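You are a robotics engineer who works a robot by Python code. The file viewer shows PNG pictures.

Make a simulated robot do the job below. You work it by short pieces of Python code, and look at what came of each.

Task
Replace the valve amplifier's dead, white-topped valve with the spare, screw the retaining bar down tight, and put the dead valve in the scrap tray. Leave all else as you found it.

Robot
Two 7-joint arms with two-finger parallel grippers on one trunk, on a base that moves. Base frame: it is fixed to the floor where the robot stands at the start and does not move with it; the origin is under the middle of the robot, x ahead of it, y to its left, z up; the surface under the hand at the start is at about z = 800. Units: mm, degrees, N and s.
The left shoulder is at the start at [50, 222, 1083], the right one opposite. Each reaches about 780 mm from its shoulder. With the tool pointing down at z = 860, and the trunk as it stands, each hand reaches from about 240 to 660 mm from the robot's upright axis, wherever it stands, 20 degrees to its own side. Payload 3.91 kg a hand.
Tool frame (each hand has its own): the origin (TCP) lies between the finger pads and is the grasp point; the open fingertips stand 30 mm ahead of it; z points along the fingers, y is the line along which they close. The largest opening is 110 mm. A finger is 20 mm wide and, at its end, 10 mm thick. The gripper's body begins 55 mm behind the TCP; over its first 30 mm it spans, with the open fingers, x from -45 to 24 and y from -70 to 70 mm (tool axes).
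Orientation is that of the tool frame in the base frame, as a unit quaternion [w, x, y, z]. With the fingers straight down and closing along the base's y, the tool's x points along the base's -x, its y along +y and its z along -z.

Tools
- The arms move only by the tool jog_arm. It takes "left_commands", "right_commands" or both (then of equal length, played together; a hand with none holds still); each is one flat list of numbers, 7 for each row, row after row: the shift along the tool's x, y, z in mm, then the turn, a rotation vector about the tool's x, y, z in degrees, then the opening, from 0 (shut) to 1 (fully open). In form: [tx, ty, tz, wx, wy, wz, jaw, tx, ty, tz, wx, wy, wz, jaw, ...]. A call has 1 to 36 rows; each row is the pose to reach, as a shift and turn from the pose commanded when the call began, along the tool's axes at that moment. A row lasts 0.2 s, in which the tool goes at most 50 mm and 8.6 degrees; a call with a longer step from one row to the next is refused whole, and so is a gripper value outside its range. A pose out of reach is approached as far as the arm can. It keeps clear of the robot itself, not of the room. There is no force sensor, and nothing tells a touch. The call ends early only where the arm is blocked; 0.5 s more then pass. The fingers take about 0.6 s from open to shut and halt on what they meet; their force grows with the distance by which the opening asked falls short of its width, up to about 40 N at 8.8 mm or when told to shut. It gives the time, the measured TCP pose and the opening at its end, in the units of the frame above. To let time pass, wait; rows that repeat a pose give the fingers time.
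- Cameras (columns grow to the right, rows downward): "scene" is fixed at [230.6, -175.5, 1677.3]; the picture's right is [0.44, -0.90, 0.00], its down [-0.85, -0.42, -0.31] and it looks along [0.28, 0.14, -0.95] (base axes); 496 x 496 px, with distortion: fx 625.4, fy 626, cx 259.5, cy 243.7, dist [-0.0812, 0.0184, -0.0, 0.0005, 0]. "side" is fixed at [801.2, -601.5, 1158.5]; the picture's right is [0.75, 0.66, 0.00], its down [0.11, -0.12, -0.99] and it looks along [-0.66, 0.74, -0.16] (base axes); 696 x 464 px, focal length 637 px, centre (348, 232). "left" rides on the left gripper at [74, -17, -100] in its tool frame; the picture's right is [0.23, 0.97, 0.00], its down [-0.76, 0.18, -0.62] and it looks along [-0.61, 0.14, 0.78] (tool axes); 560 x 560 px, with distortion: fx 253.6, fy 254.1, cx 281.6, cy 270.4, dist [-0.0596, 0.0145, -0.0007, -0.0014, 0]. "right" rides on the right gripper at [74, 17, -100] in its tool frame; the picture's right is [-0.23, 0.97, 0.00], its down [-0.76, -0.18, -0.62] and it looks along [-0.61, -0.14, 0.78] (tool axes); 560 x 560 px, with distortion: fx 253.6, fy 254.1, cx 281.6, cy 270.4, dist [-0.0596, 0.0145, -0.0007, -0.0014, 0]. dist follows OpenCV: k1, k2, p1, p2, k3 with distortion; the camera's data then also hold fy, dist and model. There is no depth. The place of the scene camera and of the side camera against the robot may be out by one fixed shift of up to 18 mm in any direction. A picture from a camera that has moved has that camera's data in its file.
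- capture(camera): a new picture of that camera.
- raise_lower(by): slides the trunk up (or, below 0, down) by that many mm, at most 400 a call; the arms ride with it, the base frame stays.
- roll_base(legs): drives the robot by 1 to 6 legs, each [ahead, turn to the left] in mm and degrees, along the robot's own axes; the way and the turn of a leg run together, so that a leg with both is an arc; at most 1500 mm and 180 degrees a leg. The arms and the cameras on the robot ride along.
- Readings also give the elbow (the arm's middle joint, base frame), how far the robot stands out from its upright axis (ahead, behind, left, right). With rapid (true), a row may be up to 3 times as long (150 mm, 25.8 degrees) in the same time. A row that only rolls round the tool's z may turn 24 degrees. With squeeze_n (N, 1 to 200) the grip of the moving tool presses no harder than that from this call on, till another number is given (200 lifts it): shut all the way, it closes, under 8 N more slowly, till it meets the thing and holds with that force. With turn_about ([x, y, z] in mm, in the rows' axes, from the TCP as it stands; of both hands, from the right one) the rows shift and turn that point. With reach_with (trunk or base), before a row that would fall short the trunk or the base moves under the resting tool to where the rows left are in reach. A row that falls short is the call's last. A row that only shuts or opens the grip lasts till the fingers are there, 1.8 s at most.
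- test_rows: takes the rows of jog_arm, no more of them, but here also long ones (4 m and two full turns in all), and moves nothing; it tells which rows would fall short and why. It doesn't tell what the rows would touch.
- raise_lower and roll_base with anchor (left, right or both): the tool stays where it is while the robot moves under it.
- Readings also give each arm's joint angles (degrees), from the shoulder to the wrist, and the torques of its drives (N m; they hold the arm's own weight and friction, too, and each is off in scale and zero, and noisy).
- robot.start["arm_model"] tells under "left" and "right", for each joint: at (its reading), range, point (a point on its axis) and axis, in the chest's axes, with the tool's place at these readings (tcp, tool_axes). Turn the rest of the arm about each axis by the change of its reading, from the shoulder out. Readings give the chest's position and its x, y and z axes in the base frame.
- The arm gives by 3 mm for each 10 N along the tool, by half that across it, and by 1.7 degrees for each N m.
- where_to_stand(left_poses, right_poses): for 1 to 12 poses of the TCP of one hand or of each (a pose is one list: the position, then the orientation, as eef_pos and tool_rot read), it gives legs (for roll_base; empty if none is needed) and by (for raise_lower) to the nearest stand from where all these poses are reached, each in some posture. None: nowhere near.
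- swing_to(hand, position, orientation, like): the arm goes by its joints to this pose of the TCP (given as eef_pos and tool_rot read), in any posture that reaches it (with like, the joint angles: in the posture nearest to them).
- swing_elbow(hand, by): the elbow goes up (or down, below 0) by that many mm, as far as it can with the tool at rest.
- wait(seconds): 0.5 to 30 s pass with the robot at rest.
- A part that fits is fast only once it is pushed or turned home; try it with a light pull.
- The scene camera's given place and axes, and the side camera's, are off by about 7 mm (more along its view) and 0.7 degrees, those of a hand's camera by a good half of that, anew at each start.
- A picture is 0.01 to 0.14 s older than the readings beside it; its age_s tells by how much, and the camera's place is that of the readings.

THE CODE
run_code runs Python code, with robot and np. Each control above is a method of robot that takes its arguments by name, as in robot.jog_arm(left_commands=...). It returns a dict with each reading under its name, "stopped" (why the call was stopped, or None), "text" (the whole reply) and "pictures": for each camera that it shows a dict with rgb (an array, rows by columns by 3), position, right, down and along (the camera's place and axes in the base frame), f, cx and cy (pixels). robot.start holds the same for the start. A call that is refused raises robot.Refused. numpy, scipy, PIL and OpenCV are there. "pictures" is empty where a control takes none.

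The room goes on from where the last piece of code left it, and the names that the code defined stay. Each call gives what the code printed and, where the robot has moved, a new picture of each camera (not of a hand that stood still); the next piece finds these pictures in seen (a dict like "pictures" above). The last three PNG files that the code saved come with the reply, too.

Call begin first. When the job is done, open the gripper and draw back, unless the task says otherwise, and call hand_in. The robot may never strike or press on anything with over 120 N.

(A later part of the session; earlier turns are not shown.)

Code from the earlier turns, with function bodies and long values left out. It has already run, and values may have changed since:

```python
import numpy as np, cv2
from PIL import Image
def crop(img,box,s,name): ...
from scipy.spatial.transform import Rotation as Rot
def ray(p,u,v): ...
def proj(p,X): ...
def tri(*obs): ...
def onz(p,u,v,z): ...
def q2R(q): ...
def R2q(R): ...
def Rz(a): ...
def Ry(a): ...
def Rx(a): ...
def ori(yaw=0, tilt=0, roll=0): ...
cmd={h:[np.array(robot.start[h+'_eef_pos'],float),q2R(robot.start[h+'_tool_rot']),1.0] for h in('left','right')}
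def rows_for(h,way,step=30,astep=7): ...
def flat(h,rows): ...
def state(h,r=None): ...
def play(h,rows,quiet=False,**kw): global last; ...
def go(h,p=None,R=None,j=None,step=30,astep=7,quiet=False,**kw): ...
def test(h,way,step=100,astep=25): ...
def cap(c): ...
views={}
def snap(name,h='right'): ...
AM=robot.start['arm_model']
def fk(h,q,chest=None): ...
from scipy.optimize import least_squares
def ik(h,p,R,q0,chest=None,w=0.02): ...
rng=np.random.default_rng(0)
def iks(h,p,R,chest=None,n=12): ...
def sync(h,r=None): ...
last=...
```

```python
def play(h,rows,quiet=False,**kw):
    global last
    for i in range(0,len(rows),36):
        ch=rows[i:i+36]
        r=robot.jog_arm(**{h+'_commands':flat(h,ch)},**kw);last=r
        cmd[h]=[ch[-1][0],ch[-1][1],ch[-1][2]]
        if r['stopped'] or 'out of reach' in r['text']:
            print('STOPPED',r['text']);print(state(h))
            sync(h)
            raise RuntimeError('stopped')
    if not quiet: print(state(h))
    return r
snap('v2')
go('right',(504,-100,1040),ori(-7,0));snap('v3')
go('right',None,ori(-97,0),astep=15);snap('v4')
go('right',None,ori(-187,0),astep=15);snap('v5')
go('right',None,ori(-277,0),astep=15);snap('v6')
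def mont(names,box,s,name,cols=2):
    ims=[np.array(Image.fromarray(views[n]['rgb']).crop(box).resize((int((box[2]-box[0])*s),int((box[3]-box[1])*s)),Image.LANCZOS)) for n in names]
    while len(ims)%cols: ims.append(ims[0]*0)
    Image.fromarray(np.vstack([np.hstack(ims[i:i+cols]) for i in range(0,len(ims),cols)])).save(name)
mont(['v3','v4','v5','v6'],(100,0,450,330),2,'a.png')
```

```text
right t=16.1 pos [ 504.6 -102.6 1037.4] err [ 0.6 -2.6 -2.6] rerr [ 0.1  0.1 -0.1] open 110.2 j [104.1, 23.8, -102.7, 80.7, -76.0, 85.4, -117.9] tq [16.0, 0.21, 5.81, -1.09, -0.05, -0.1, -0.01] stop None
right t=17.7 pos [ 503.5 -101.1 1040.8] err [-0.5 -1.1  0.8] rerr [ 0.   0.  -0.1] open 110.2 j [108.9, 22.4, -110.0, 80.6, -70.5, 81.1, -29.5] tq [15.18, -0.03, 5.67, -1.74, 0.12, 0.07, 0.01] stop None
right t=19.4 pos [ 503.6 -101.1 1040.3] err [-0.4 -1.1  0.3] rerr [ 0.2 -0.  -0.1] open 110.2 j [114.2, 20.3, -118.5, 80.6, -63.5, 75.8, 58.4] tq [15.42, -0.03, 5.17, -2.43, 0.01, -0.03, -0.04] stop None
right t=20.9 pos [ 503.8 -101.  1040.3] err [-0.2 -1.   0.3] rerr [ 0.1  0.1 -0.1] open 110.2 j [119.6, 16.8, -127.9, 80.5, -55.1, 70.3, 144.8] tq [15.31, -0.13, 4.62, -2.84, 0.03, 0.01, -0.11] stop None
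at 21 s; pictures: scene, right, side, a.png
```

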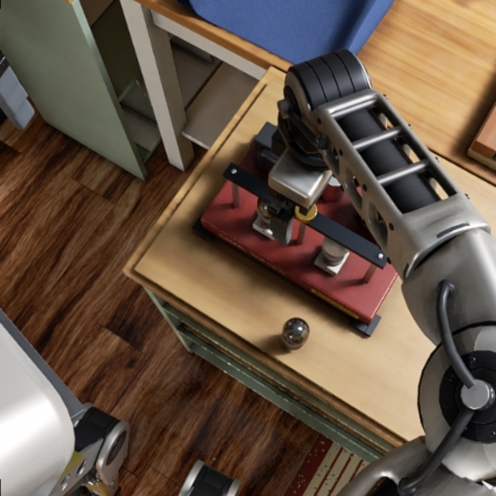

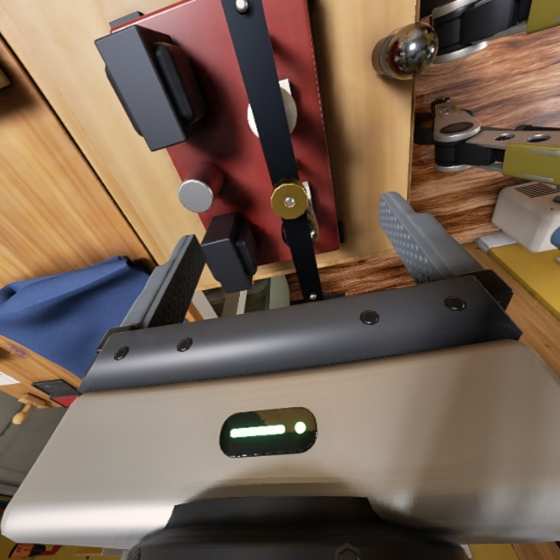

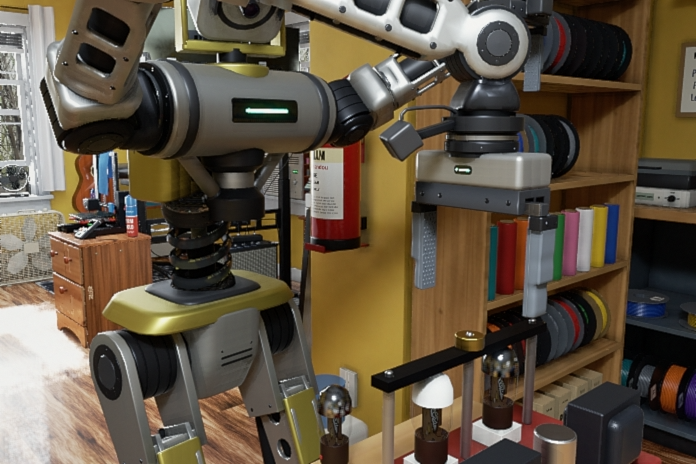

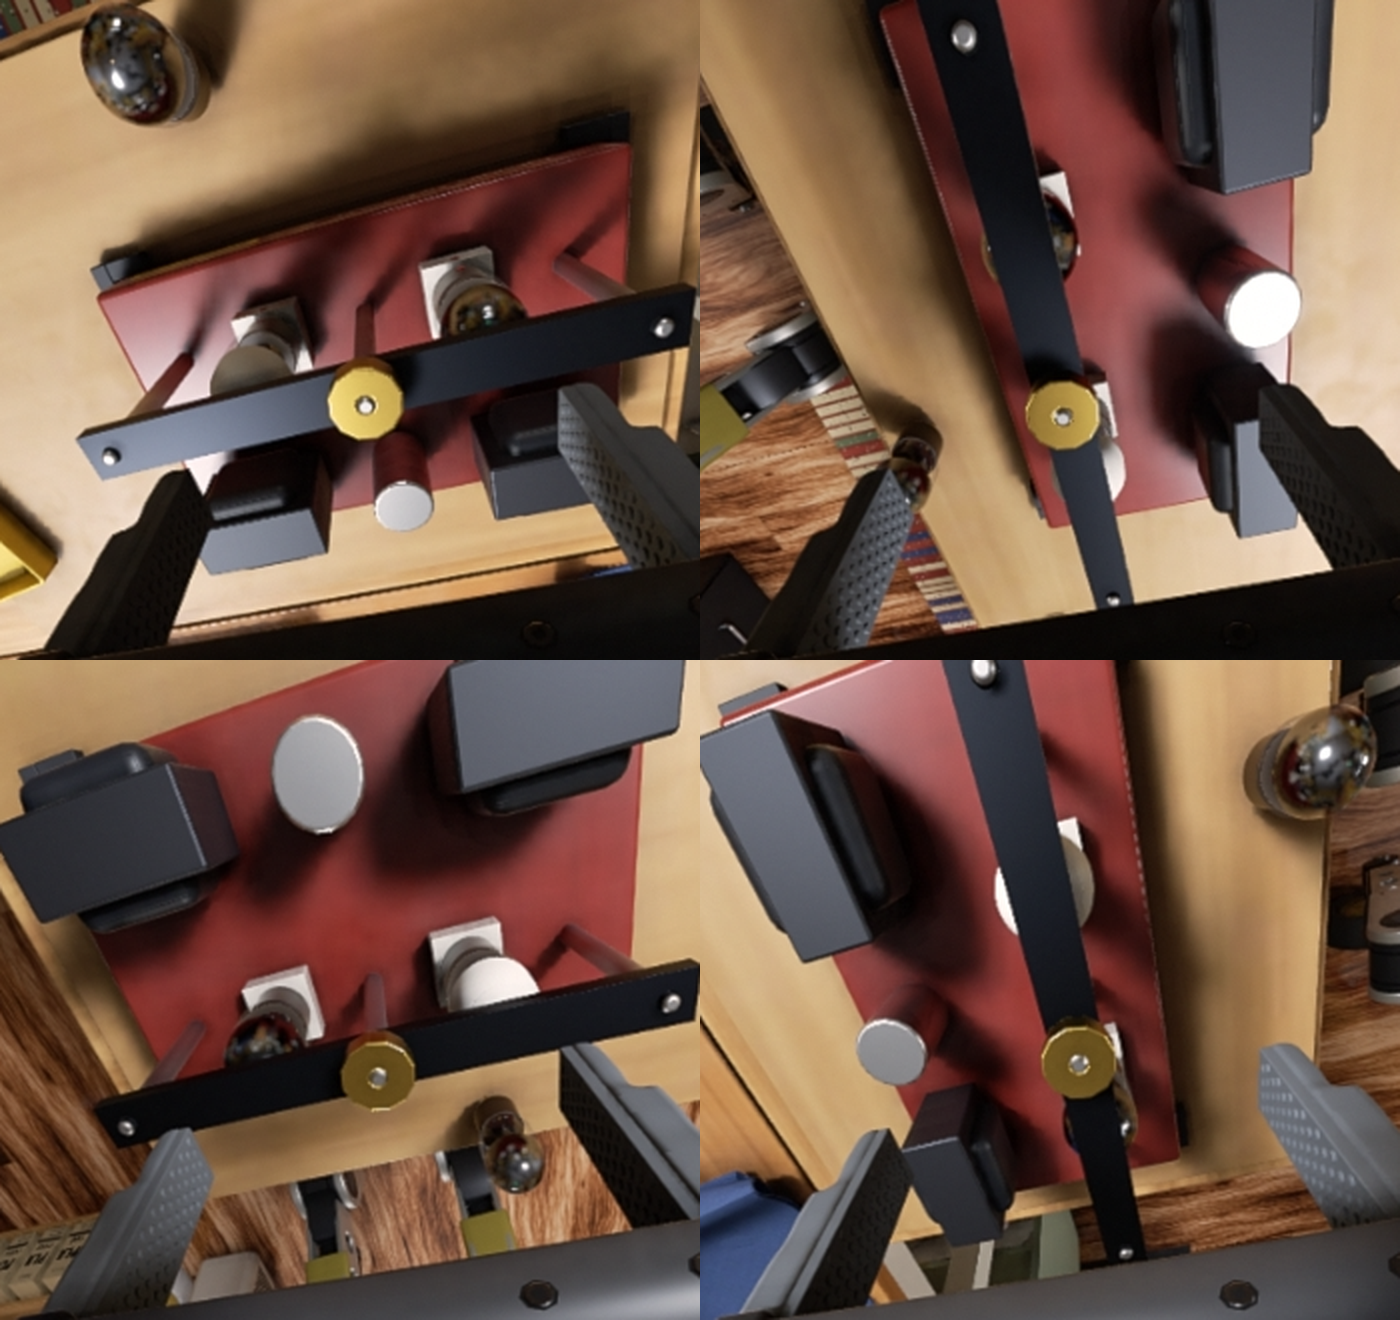

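```python
def cv_(X,Y,s,x0,y0,ox=0,oy=0): return (x0+(X-ox+.5)/s-.5,y0+(Y-oy+.5)/s-.5)
obs=[]
def add(v,s,x0,y0,ox,oy,**pts):
    for k,(X,Y) in pts.items(): obs.append((v,k,cv_(X,Y,s,x0,y0,ox,oy)))
add('v3',2,100,0,0,0,stud=(365.5,405.5),pinR=(110,456),pinL=(663,327),cap=(403,505))
add('v4',2,100,0,700,0,stud=(1063,415),pinL=(963,36),pinR=(1113,600),cap=(1262,310))
add('v5',2,100,0,0,660,stud=(378,1078),pinL=(126,1127),pinR=(671,1001),cap=(318,773))
add('v6',2,100,0,700,660,stud=(1078,1064),pinR=(982,668),pinL=(1125,1253),cap=(891,1051))
add('v0',2.5,100,30,0,0,stud=(633,586),pinR=(361,597),cap=(597,646))
add('v1',2.5,100,30,0,0,stud=(596,540),pinR=(306,562),pinL=(893,488),cap=(577,617))
add('A1',3,130,30,0,0,stud=(785,707),pinR=(466,727))
add('v2',1,0,0,0,0,stud=(465,211),pinL=(549,199))
for n,p in views.items():
    print(n,(p['tR'].T@(p['position']-p['tp'])).round(1),(p['tR'].T@p['along']).round(3))
CAL={'right':np.zeros(6),'left':np.zeros(6)}
def corr(p,c=None):
    c=CAL[p['hand']] if c is None else c
    q=dict(p);B=np.stack([p['right'],p['down'],p['along']],1)
    q['position']=p['position']+B@c[:3];B=B@Rot.from_rotvec(np.radians(c[3:])).as_matrix()
    q['right'],q['down'],q['along']=B.T;return q
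def BA(verbose=True):
    names=sorted({o[1] for o in obs});hs=['right','left']
    X0=[tri(*[(views[v],*uv) for v,k,uv in obs if k==n])[0] for n in names]
    def f(x):
        r=[]
        for v,k,uv in obs:
            i=names.index(k);hi=hs.index(views[v]['hand'])
            r+=list(proj(corr(views[v],x[6*hi:6*hi+6]),x[12+3*i:15+3*i])[0]-uv)
        return np.r_[r,x[:3]/3*.5,x[3:6]/.4*.5,x[6:9]/3*.5,x[9:12]/.4*.5]
    s=least_squares(f,np.r_[np.zeros(12),np.ravel(X0)],loss='soft_l1')
    CAL['right']=s.x[:6];CAL['left']=s.x[6:12]
    PT={n:s.x[12+3*i:15+3*i] for i,n in enumerate(names)}
    print('cal',s.x[:12].round(2));
    for n in PT:print(n,PT[n].round(1))
    if verbose:
        for (v,k,uv),r in zip(obs,s.fun[:-12].reshape(-1,2)):print(v,k,r.round(1),end='; ')
    return PT
PT=BA()
```

```text
A1 [  73.5   18.1 -101.8] [-0.608 -0.142  0.781]
v0 [ 74.4  16.9 -99.7] [-0.608 -0.141  0.782]
v1 [ 73.9  16.6 -99.4] [-0.606 -0.143  0.782]
v2 [  73.4   17.3 -100.9] [-0.608 -0.143  0.781]
v3 [  74.3   20.3 -101.7] [-0.608 -0.143  0.781]
v4 [ 74.8  18.  -99.5] [-0.608 -0.14   0.782]
v5 [ 74.3  15.6 -99.9] [-0.609 -0.142  0.78 ]
v6 [  72.1   17.3 -100.3] [-0.608 -0.14   0.782]
cal [ -2.97   7.61 -14.56  -0.43  -0.08   0.37   0.     0.    -0.     0.
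   0.    -0.  ]
cap [ 592.4 -112.   918.5]
pinL [513.    5.1 975.9]
pinR [ 488.2 -207.6  974.8]
stud [ 500.8 -100.8  984.2]
v3 stud [-0.2 -0.4]; v3 pinR [-0.6  0.5]; v3 pinL [-0.6 -0.2]; v3 cap [-0.3  0.2]; v4 stud [-0.2  0.4]; v4 pinL [ 0.3 -0.4]; v4 pinR [-0.2 -0.3]; v4 cap [ 0.3 -0.6]; v5 stud [ 0.3 -0.3]; v5 pinL [0.8 0.4]; v5 pinR [-0.3  0.3]; v5 cap [0.3 0.5]; v6 stud [-0.3  0.1]; v6 pinR [-0.2  0. ]; v6 pinL [ 0.  -0.2]; v6 cap [-0.4  0.1]; v0 stud [0.5 0.1]; v0 pinR [-0.3  0.1]; v0 cap [-0.2 -0.2]; v1 stud [ 0.9 -0.1]; v1 pinR [0.  0.3]; v1 pinL [0.8 0. ]; v1 cap [ 0.1 -0. ]; A1 stud [-1.4 -0.4]; A1 pinR [ 0.2 -0.7]; v2 stud [0.7 0.3]; v2 pinL [-0.1  0.6];
at 21 s; pictures: none, as the robot has not moved
```

```python
def toolcam(h):
    s=1 if h=='right' else -1
    p=dict(views['v2']) if h=='right' else dict(robot.start['pictures']['left'],hand='left')
    # nominal mount
    al=np.array([-0.6078,-0.1415*s,0.7814]);rt=np.array([-0.2268*s,0.9739,0]);rt-=al*(al@rt);rt/=np.linalg.norm(rt)
    p.update(position=np.array([74,17.*s,-100]),along=al,right=rt,down=np.cross(al,rt));return p
TC=toolcam('right')
tips=np.array([[10,55,30],[-10,55,30],[10,-55,30],[-10,-55,30]])
print(proj(TC,tips).round(1));print(proj(corr(TC),tips).round(1))
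crop(views['v3']['rgb'],(360,180,440,260),10,'a.png')
crop(views['v5']['rgb'],(150,220,230,300),10,'b.png')
print(np.mean([p['tR'].T@p['right'] for p in views.values()],0),np.mean([p['tR'].T@p['along'] for p in views.values()],0))
```

```text
[[376.9 197.7]
 [377.  229.5]
 [188.6 237.5]
 [202.4 263.5]]
[[372.7 189.4]
 [373.3 218.8]
 [201.3 227.3]
 [213.3 251.7]]
[-2.27513922e-01  9.73792231e-01 -6.78876191e-05] [-0.60771524 -0.14192322  0.78136332]
at 21 s; pictures: a.png, b.png
```

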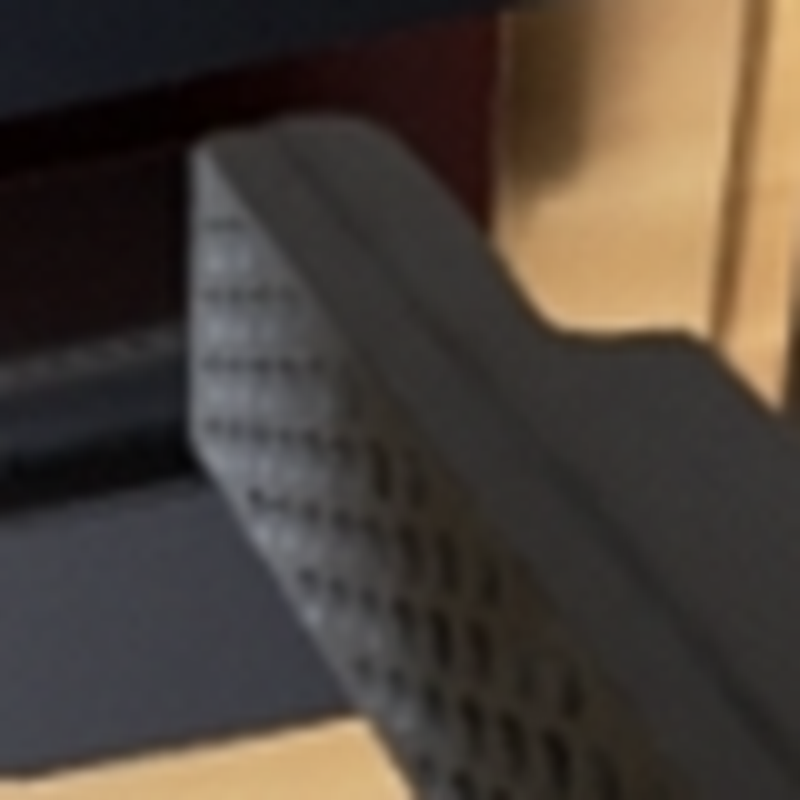

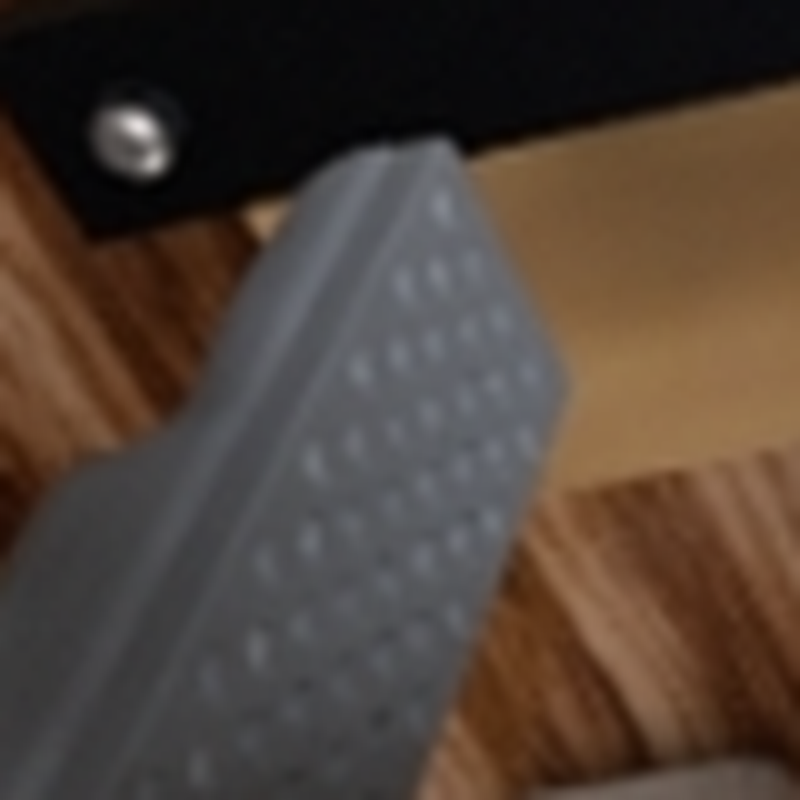

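```python
tipuv=np.array([[379.0,193.5],[378.6,224.3],[194.8,233.0],[206.8,258.3]])
tips=np.array([[10,55.1,30],[-10,55.1,30],[10,-55.1,30],[-10,-55.1,30]])
TC['right']=np.array([-0.2275,0.9738,0]);TC['along']=np.array([-0.6077,-0.1419,0.7814]);TC['down']=np.cross(TC['along'],TC['right'])
def BA(verbose=True):
    names=sorted({o[1] for o in obs});hs=['right','left']
    X0=[tri(*[(views[v],*uv) for v,k,uv in obs if k==n])[0] for n in names]
    def f(x):
        r=[]
        for v,k,uv in obs:
            i=names.index(k);hi=hs.index(views[v]['hand'])
            r+=list(proj(corr(views[v],x[6*hi:6*hi+6]),x[12+3*i:15+3*i])[0]-uv)
        return np.r_[r,(proj(corr(TC,x[:6]),tips)-tipuv).ravel(),x[:3]/3*.5,x[3:6]/.4*.5,x[6:9]/3*.5,x[9:12]/.4*.5]
    s=least_squares(f,np.r_[np.zeros(12),np.ravel(X0)])
    CAL['right']=s.x[:6];CAL['left']=s.x[6:12]
    PT={n:s.x[12+3*i:15+3*i] for i,n in enumerate(names)}
    print('cal',s.x[:12].round(2),'tips',s.fun[-20:-12].round(1));
    for n in PT:print(n,PT[n].round(1))
    if verbose:
        for (v,k,uv),r in zip(obs,s.fun[:-20].reshape(-1,2)):print(v,k,r.round(1),end='; ')
    return PT
PT=BA()
mont(['A1'],(260,140,440,300),6,'a.png',1)
mont(['v3','v5'],(240,160,330,240),8,'b.png',2)
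```

```text
cal [-3.38  2.49 -5.4  -0.4   0.18  0.18 -0.    0.   -0.   -0.   -0.   -0.  ] tips [-0.5  0.4 -0.1  0.4  1.3  0.1  2.2  0.2]
cap [ 590.7 -111.3  912.3]
pinL [512.2   3.3 968.7]
pinR [ 488.8 -205.6  967.8]
stud [ 500.7 -100.9  976.9]
v3 stud [-0.8 -0.8]; v3 pinR [-1.2  0.3]; v3 pinL [-1.  -0.6]; v3 cap [-0.6 -0. ]; v4 stud [-0.6  0.4]; v4 pinL [-0.4 -0.7]; v4 pinR [-0.6 -0.3]; v4 cap [-0.3 -0.8]; v5 stud [ 0.3 -0.5]; v5 pinL [0.5 0.4]; v5 pinR [-0.6  0.3]; v5 cap [0.1 0.4]; v6 stud [-0.5 -0.4]; v6 pinR [-0.4 -0.5]; v6 pinL [-0.1 -0.4]; v6 cap [-0.7 -0.2]; v0 stud [0.6 1. ]; v0 pinR [0.4 1.1]; v0 cap [-0.1  0.3]; v1 stud [1.  0.5]; v1 pinR [0.6 0.9]; v1 pinL [0.5 0.6]; v1 cap [0.2 0.3]; A1 stud [-0.6 -1.6]; A1 pinR [ 0.7 -1.9]; v2 stud [1.5 1. ]; v2 pinL [-0.2  1.4];
at 21 s; pictures: a.png, b.png
```

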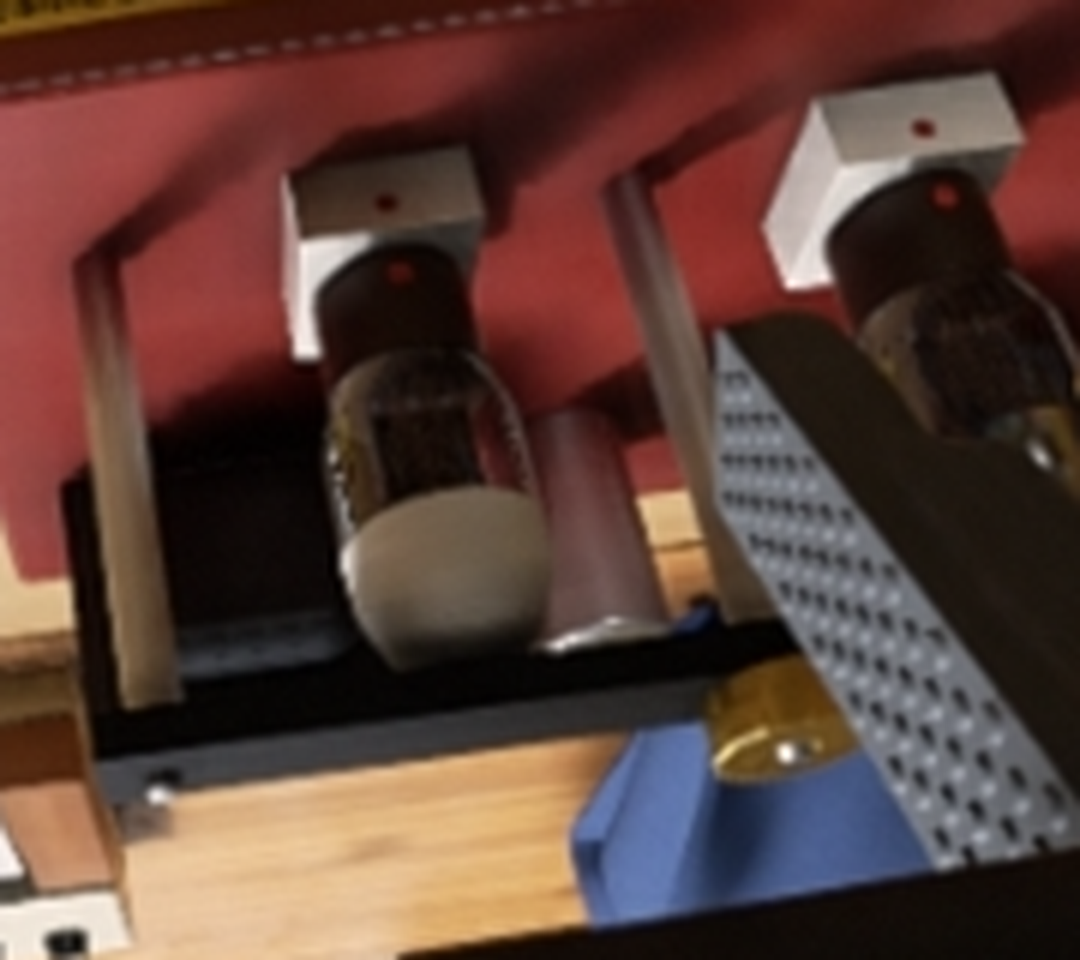

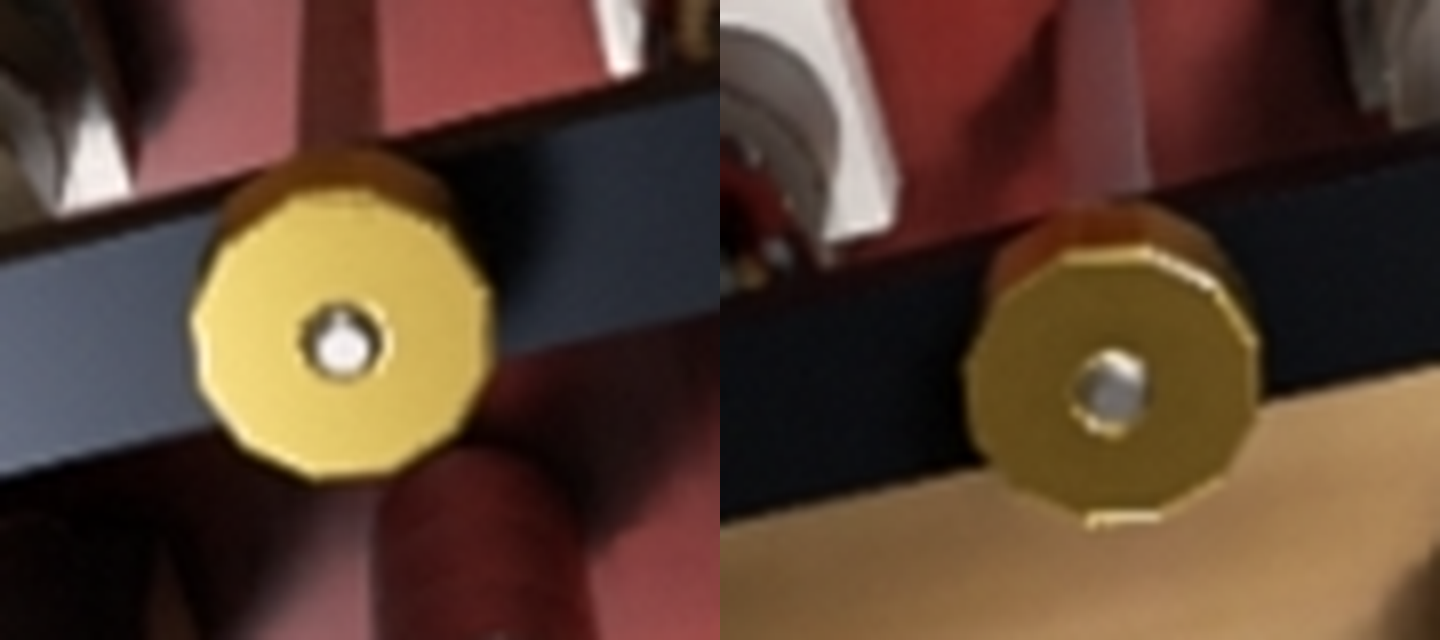

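```python
test('right',[((360,-270,1040),ori(83,0),1),((360,-260,960),ori(83,30),1),((355,-235,880),ori(83,45),1)])
go('right',(360,-270,1040),ori(83,0));snap('s0')
go('right',(360,-260,960),ori(83,30));snap('s1')
mont(['s0','s1'],(130,30,480,330),2,'a.png')
```

```text
every row is in reach
right t=23.0 pos [ 359.5 -269.6 1040.7] err [-0.5  0.4  0.7] rerr [ 0.2 -0.1  0.2] open 110.2 j [129.8, 64.3, -126.1, 122.2, -75.8, 82.0, 148.4] tq [8.51, -4.39, 5.07, -1.51, 0.12, 0.04, -0.01] stop None
right t=24.4 pos [ 360.6 -260.4  960.6] err [ 0.6 -0.4  0.6] rerr [ 0.2 -0.2 -0. ] open 110.2 j [108.7, 80.1, -123.3, 118.9, -69.2, 55.7, 124.6] tq [7.38, -2.21, 6.01, 0.59, 0.4, -0.36, -0.08] stop None
at 24 s; pictures: scene, right, side, a.png
```

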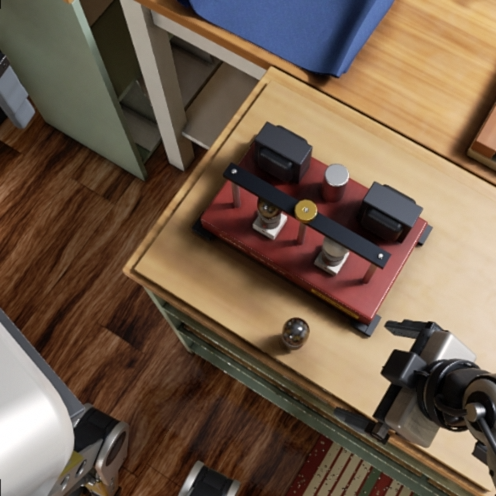

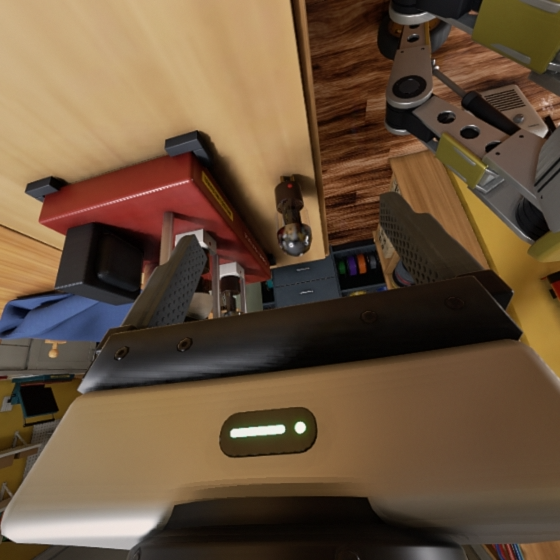

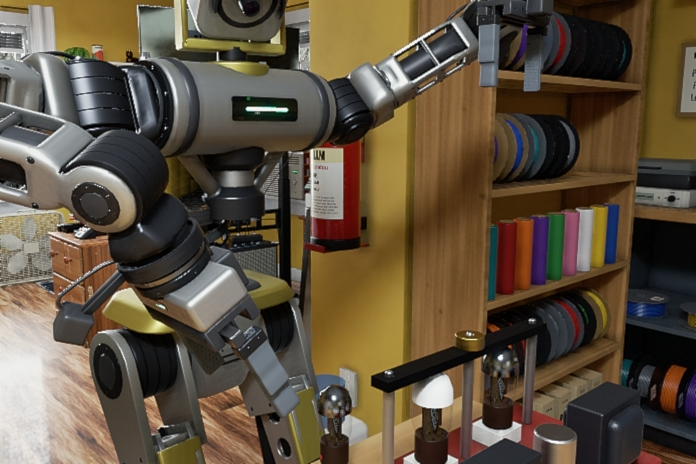

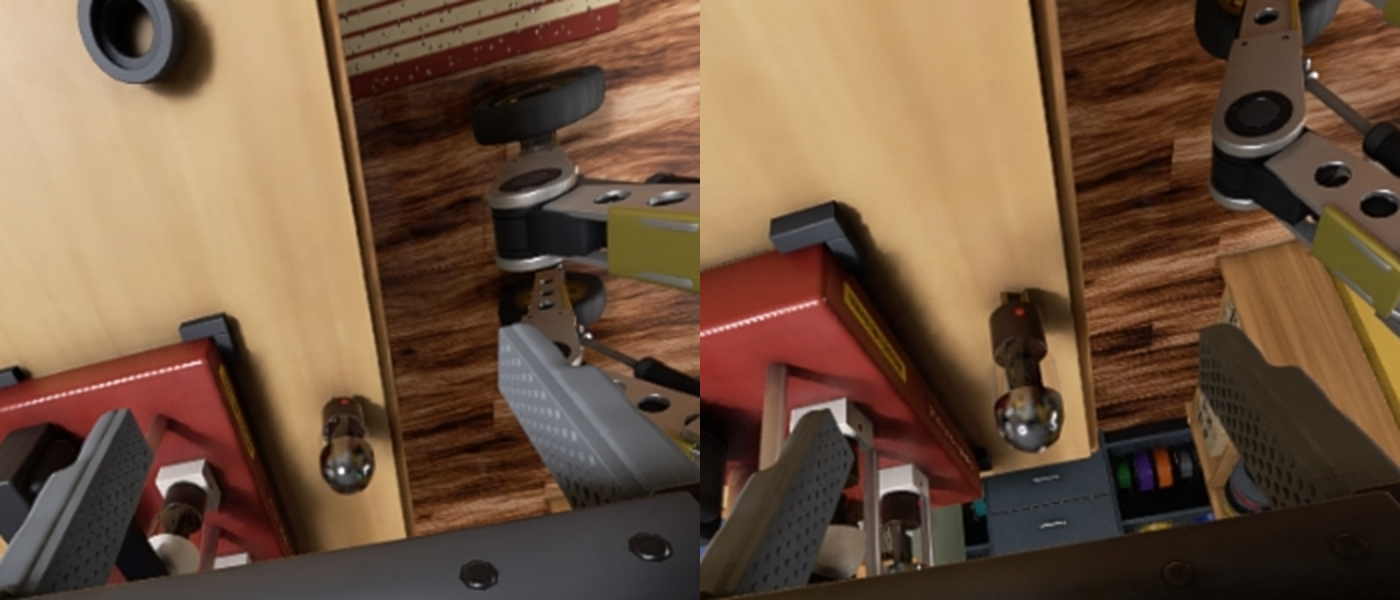

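```python
go('right',(355,-235,875),ori(83,42),j=0.8);snap('s2')
mont(['s2'],(220,120,360,330),5,'a.png',1)
```

```text
right t=25.4 pos [ 354.8 -236.1  873.6] err [-0.2 -1.1 -1.4] rerr [-0.1 -0.1  0.2] open 88.0 j [91.5, 74.9, -125.7, 112.0, -53.8, 35.7, 101.7] tq [8.72, 0.16, 4.95, 1.08, 0.31, -0.18, 0.01] stop None
at 25 s; pictures: scene, right, side, a.png
```

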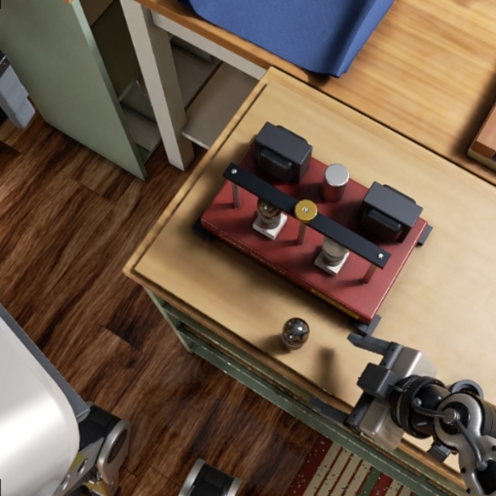

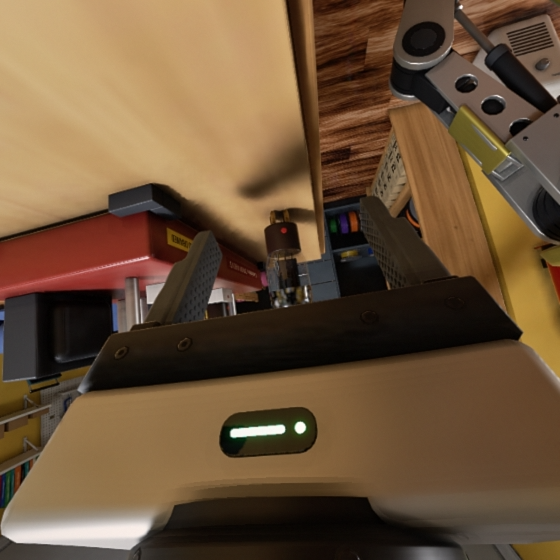

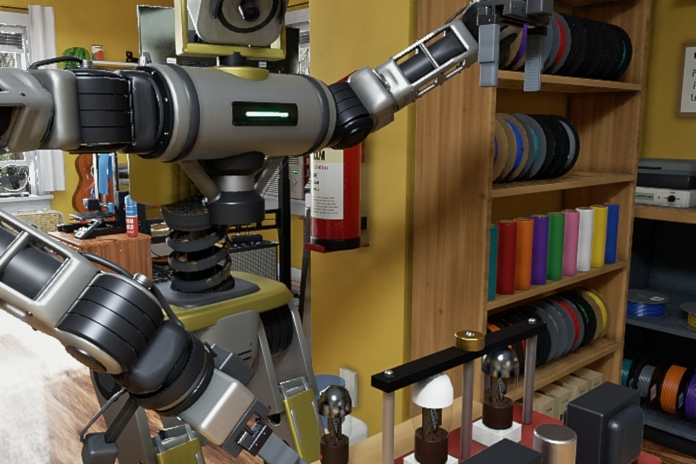

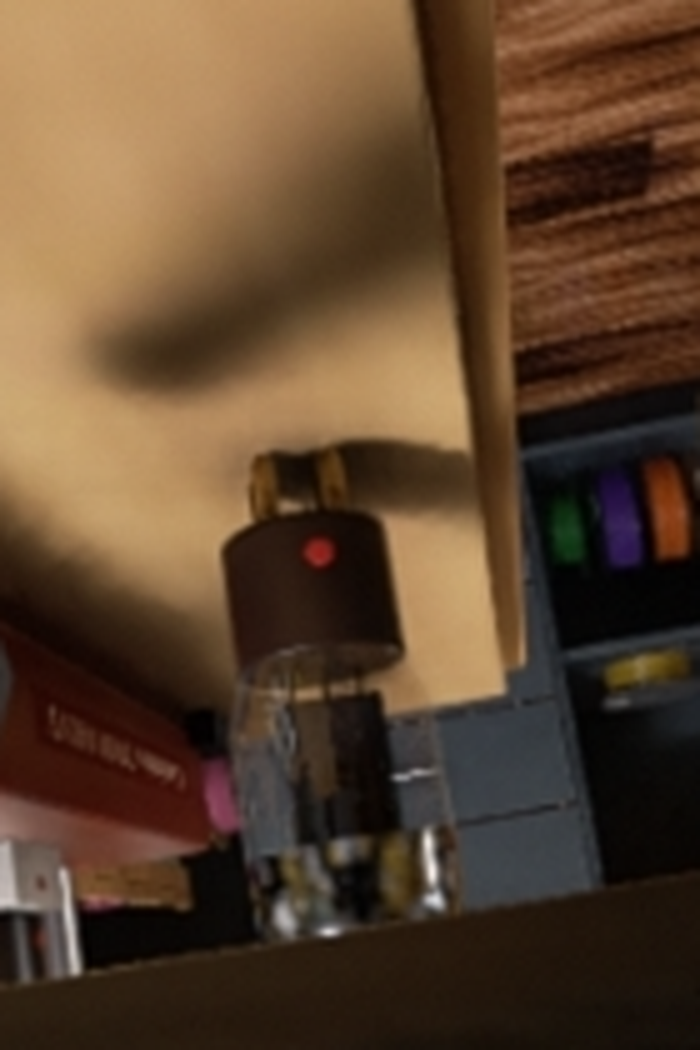

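```python
def reddot(v,uv,rad=4):
    im=views[v]['rgb'].astype(float);u0,v0=int(round(uv[0])),int(round(uv[1]))
    w=im[v0-rad:v0+rad+1,u0-rad:u0+rad+1];s=w[...,0]-(w[...,1]+w[...,2])/2
    s=np.clip(s-(np.median(s)+s.max())/2*0.9,0,None);yy,xx=np.mgrid[-rad:rad+1,-rad:rad+1]
    return (u0+(s*xx).sum()/s.sum(),v0+(s*yy).sum()/s.sum())
for v,uv in[('s2',cv_(318,551,5,220,120)),('s1',cv_(1020,311,2,130,30,700)),('s0',cv_(345,402,2,130,30))]:
    d=reddot(v,uv);print(v,uv,d);obs.append((v,'sdot',d))
PT=BA(False)
mont(['s0','s1','s2'],(90,130,250,330),3,'a.png',3)
mont(['v0','v1','v3'],(200,130,400,260),4,'b.png',2)
```

```text
s2 (283.2, 229.8) (np.float64(283.3479249573621), np.float64(230.05912450255826))
s1 (289.75, 185.25) (np.float64(289.3263029457905), np.float64(185.4677531811051))
s0 (302.25, 230.75) (np.float64(301.86802413273), np.float64(230.01357466063348))
cal [-3.32  2.5  -5.42 -0.4   0.16  0.18  0.   -0.   -0.   -0.    0.   -0.  ] tips [-0.5  0.4 -0.1  0.4  1.3  0.1  2.2  0.2]
cap [ 590.7 -111.3  912.2]
pinL [512.2   3.3 968.7]
pinR [ 488.8 -205.6  967.8]
sdot [ 371.4 -164.7  834.7]
stud [ 500.7 -100.9  976.9]
at 25 s; pictures: a.png, b.png
```

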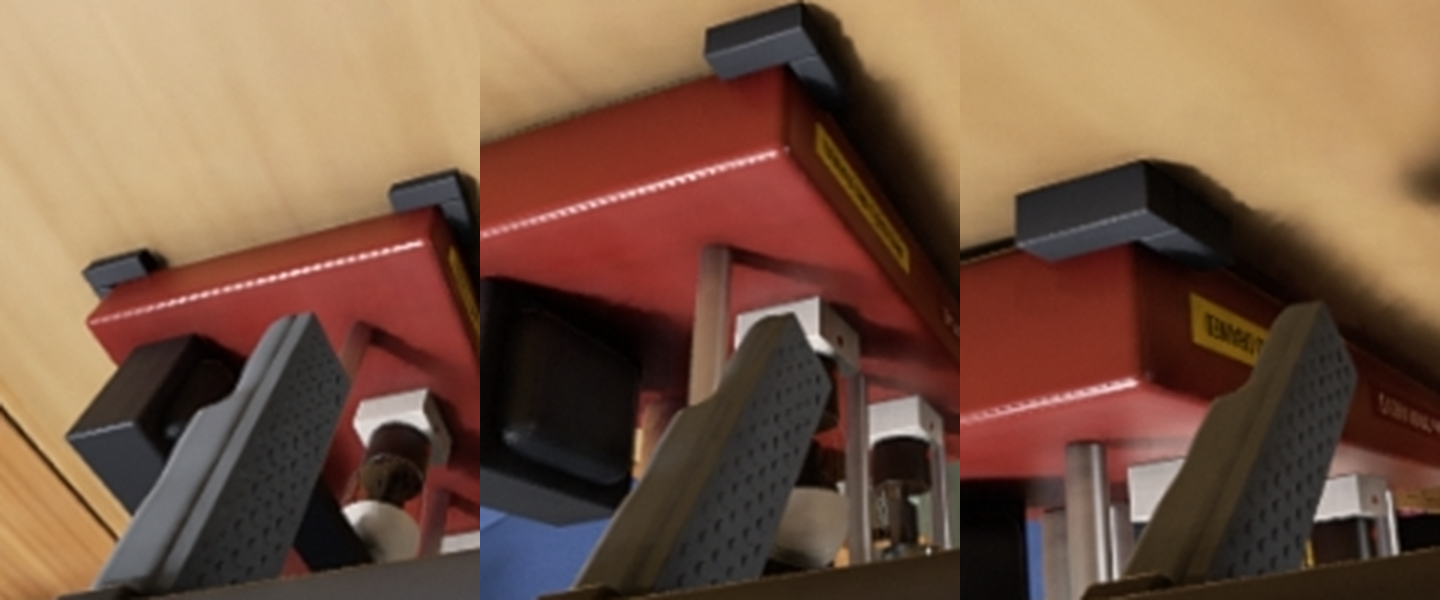

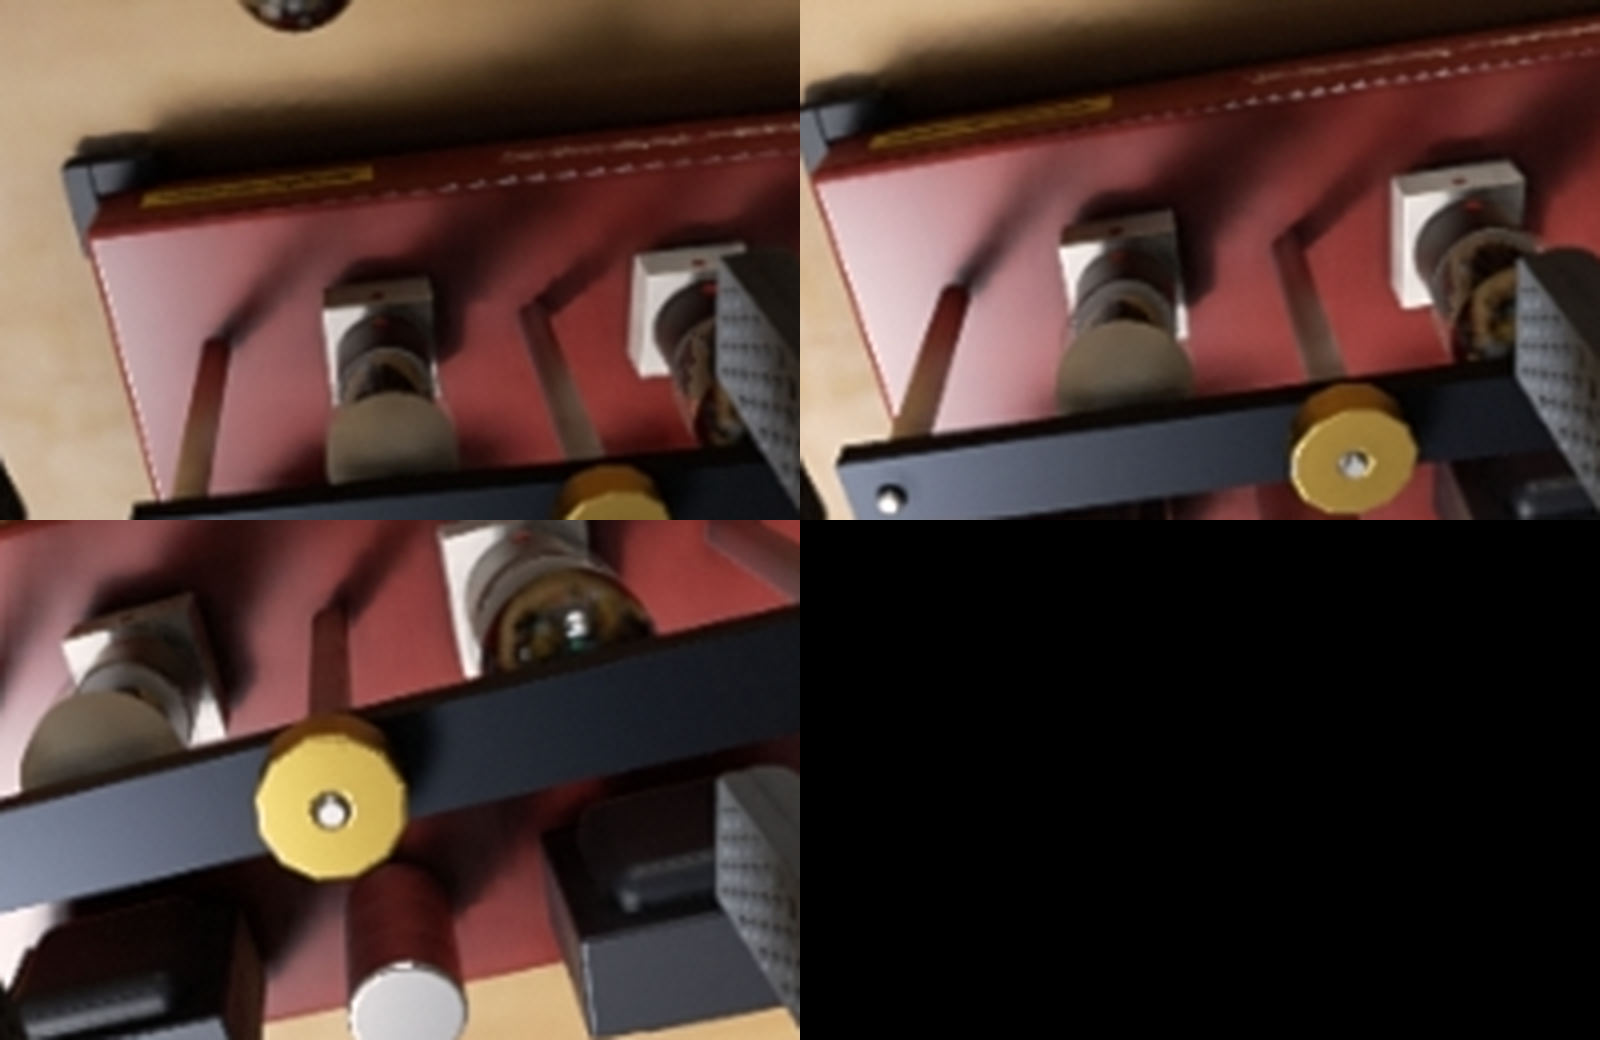

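```python
add('s0',3,90,130,0,0,blkB=(457,168),blkTr=(390,192),ampC=(428,243))
add('s1',3,90,130,480,0,blkB=(803,2),blkT=(801,31),blkTr=(705,58),ampC=(783,152),kdot=(840,342))
add('s2',3,90,130,960,0,blkB=(1145,159),blkT=(1146,208),blkTr=(1016,235),ampC=(1142,380),k2dot=(1373,498))
add('v0',4,200,130,0,0,kdot=(376,295),ddot=(381,323),k2dot=(699,262),d2dot=(709,289),kFR=(323,307),kFL=(433,297),blkT=(64,168))
add('v1',4,200,130,800,0,kdot=(1119,231),ddot=(1125,257),k2dot=(1458,181),d2dot=(1472,206),kFR=(1060,247),kFL=(1177,233),kBL=(1187,336))
add('v3',4,200,130,0,520,kdot=(126,617),d2dot=(521,538),kFR=(63,646),kBL=(225,738))
add('A1',6,260,140,0,0,kdot=(386,202),ddot=(399,271),k2dot=(923,128),d2dot=(944,196),kFR=(298,238),kFL=(486,222))
PT=BA(True)
```

```text
cal [-3.01  2.1  -5.33 -0.51  0.12  0.04 -0.    0.   -0.   -0.   -0.   -0.  ] tips [-0.6  0.7 -0.2  0.8  1.   0.   1.9  0.1]
ampC [ 443.2 -232.6  854. ]
blkB [ 429.1 -244.2  812.9]
blkT [ 430.1 -243.3  823. ]
blkTr [ 460.6 -247.   821.9]
cap [ 590.5 -111.2  912.6]
d2dot [491.7 -49.2 880.6]
ddot [ 480.  -148.   881.4]
k2dot [488.9 -49.3 866.7]
kBL [ 517.7 -137.4  864. ]
kFL [ 478.4 -131.6  876.3]
kFR [ 477.2 -165.5  870.9]
kdot [ 478.1 -148.3  867. ]
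pinL [512.    3.2 968.5]
pinR [ 489.  -205.5  967.9]
sdot [ 371.5 -164.3  834.7]
stud [ 500.7 -100.9  976.8]
v3 stud [-0.9 -0.8]; v3 pinR [-1.1  0.1]; v3 pinL [-1.  -0.7]; v3 cap [-0.6 -0.1]; v4 stud [-0.7  0.3]; v4 pinL [-0.5 -0.7]; v4 pinR [-0.6 -0.4]; v4 cap [-0.1 -0.7]; v5 stud [ 0.2 -0.5]; v5 pinL [0.7 0.1]; v5 pinR [-0.5  0.5]; v5 cap [0.2 0.4]; v6 stud [-0.6 -0.5]; v6 pinR [-0.5 -0.5]; v6 pinL [-0.2 -0.7]; v6 cap [-0.6 -0.3]; v0 stud [0.5 1. ]; v0 pinR [0.5 1. ]; v0 cap [0.  0.3]; v1 stud [0.9 0.5]; v1 pinR [0.6 0.9]; v1 pinL [0.5 0.7]; v1 cap [0.3 0.3]; A1 stud [-0.6 -1.5]; A1 pinR [ 0.8 -1.9]; v2 stud [1.7 1.2]; v2 pinL [0.2 1.6]; s2 sdot [0.1 0. ]; s1 sdot [ 0.  -0.2]; s0 sdot [-0.2  0.1]; s0 blkB [-0.3  0.3]; s0 blkTr [-1.   0.8]; s0 ampC [-0.8 -0.2]; s1 blkB [-0.4 -0.5]; s1 blkT [-0.3 -0.7]; s1 blkTr [-0.4 -1.5]; s1 ampC [-0.6 -0.2]; s1 kdot [ 0.3 -0.2]; s2 blkB [0.4 0.2]; s2 blkT [0.7 0.2]; s2 blkTr [0.7 0.5]; s2 ampC [0.8 0. ]; s2 k2dot [0.7 0.2]; v0 kdot [0.7 0.7]; v0 ddot [0.5 0.2]; v0 k2dot [0.1 0.4]; v0 d2dot [1.1 0.4]; v0 kFR [0.4 1.4]; v0 kFL [0.3 0.8]; v0 blkT [0.1 1. ]; v1 kdot [0.2 0.2]; v1 ddot [-0.6 -0. ]; v1 k2dot [0.9 0. ]; v1 d2dot [1.  0.4]; v1 kFR [0.6 0.5]; v1 kFL [-0.1 -0.8]; v1 kBL [-0.1  0.2]; v3 kdot [-0.4 -0.3]; v3 d2dot [-0.7 -0.6]; v3 kFR [-0.5 -1.2]; v3 kBL [ 0.1 -0.2]; A1 kdot [-0.5 -0.1]; A1 ddot [ 0.1 -0.2]; A1 k2dot [-1.2 -0.4]; A1 d2dot [-1.2 -0.2]; A1 kFR [-0.7 -0.4]; A1 kFL [-0.3 -0. ];
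at 25 s; pictures: none, as the robot has not moved
```

```python
go('right',(360,-260,960),ori(83,30))
go('right',(360,-260,1040),ori(83,0))
STUD=np.array([500.7,-100.9]);AY=-6.3
go('right',(*STUD,1040),ori(90+AY),j=0.4)
go('right',(*STUD,1012),step=10)
def settle(t=0.5):
    global last
    last=robot.wait(seconds=t);return last
settle();print(state('right'))
snap('n0');sd=cap('side');crop(sd['rgb'],(420,280,520,370),10,'a.png');mont(['n0'],(230,170,350,280),8,'b.png',1)
```

```text
right t=26.7 pos [ 360.4 -259.8  957.2] err [ 0.4  0.2 -2.8] rerr [0.1 0.  0. ] open 88.0 j [107.2, 80.8, -119.7, 119.5, -69.4, 57.6, 125.7] tq [7.98, -2.01, 5.98, 0.51, 0.27, -0.21, 0.0] stop None
right t=28.2 pos [ 362.3 -259.3 1040. ] err [2.3 0.7 0. ] rerr [-0.1 -0.2 -0.1] open 88.0 j [120.2, 64.7, -113.5, 122.5, -77.6, 86.8, 152.1] tq [9.63, -3.37, 5.54, -1.29, 0.14, 0.08, -0.11] stop None
right t=30.2 pos [ 500.8 -100.6 1040.7] err [0.1 0.3 0.7] rerr [-0.3  0.   0.1] open 44.3 j [108.4, 23.1, -108.0, 81.4, -71.6, 82.8, 150.6] tq [15.7, 0.16, 5.69, -1.46, -0.09, -0.06, -0.01] stop None
right t=31.2 pos [ 500.9 -102.4 1012.1] err [ 0.2 -1.5  0.1] rerr [-0.3  0.   0.1] open 44.3 j [105.8, 23.3, -109.2, 82.1, -73.7, 79.9, 151.1] tq [15.12, 0.3, 5.69, -1.25, -0.07, -0.08, 0.0] stop None
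right t=31.7 pos [ 500.8 -102.5 1012.1] err [ 0.1 -1.6  0.1] rerr [-0.3  0.   0.1] open 44.3 j [105.8, 23.3, -109.2, 82.1, -73.7, 79.9, 151.1] tq [15.57, 0.19, 5.67, -1.49, 0.04, 0.03, -0.05] stop None
at 32 s; pictures: scene, right, side, a.png, b.png
```

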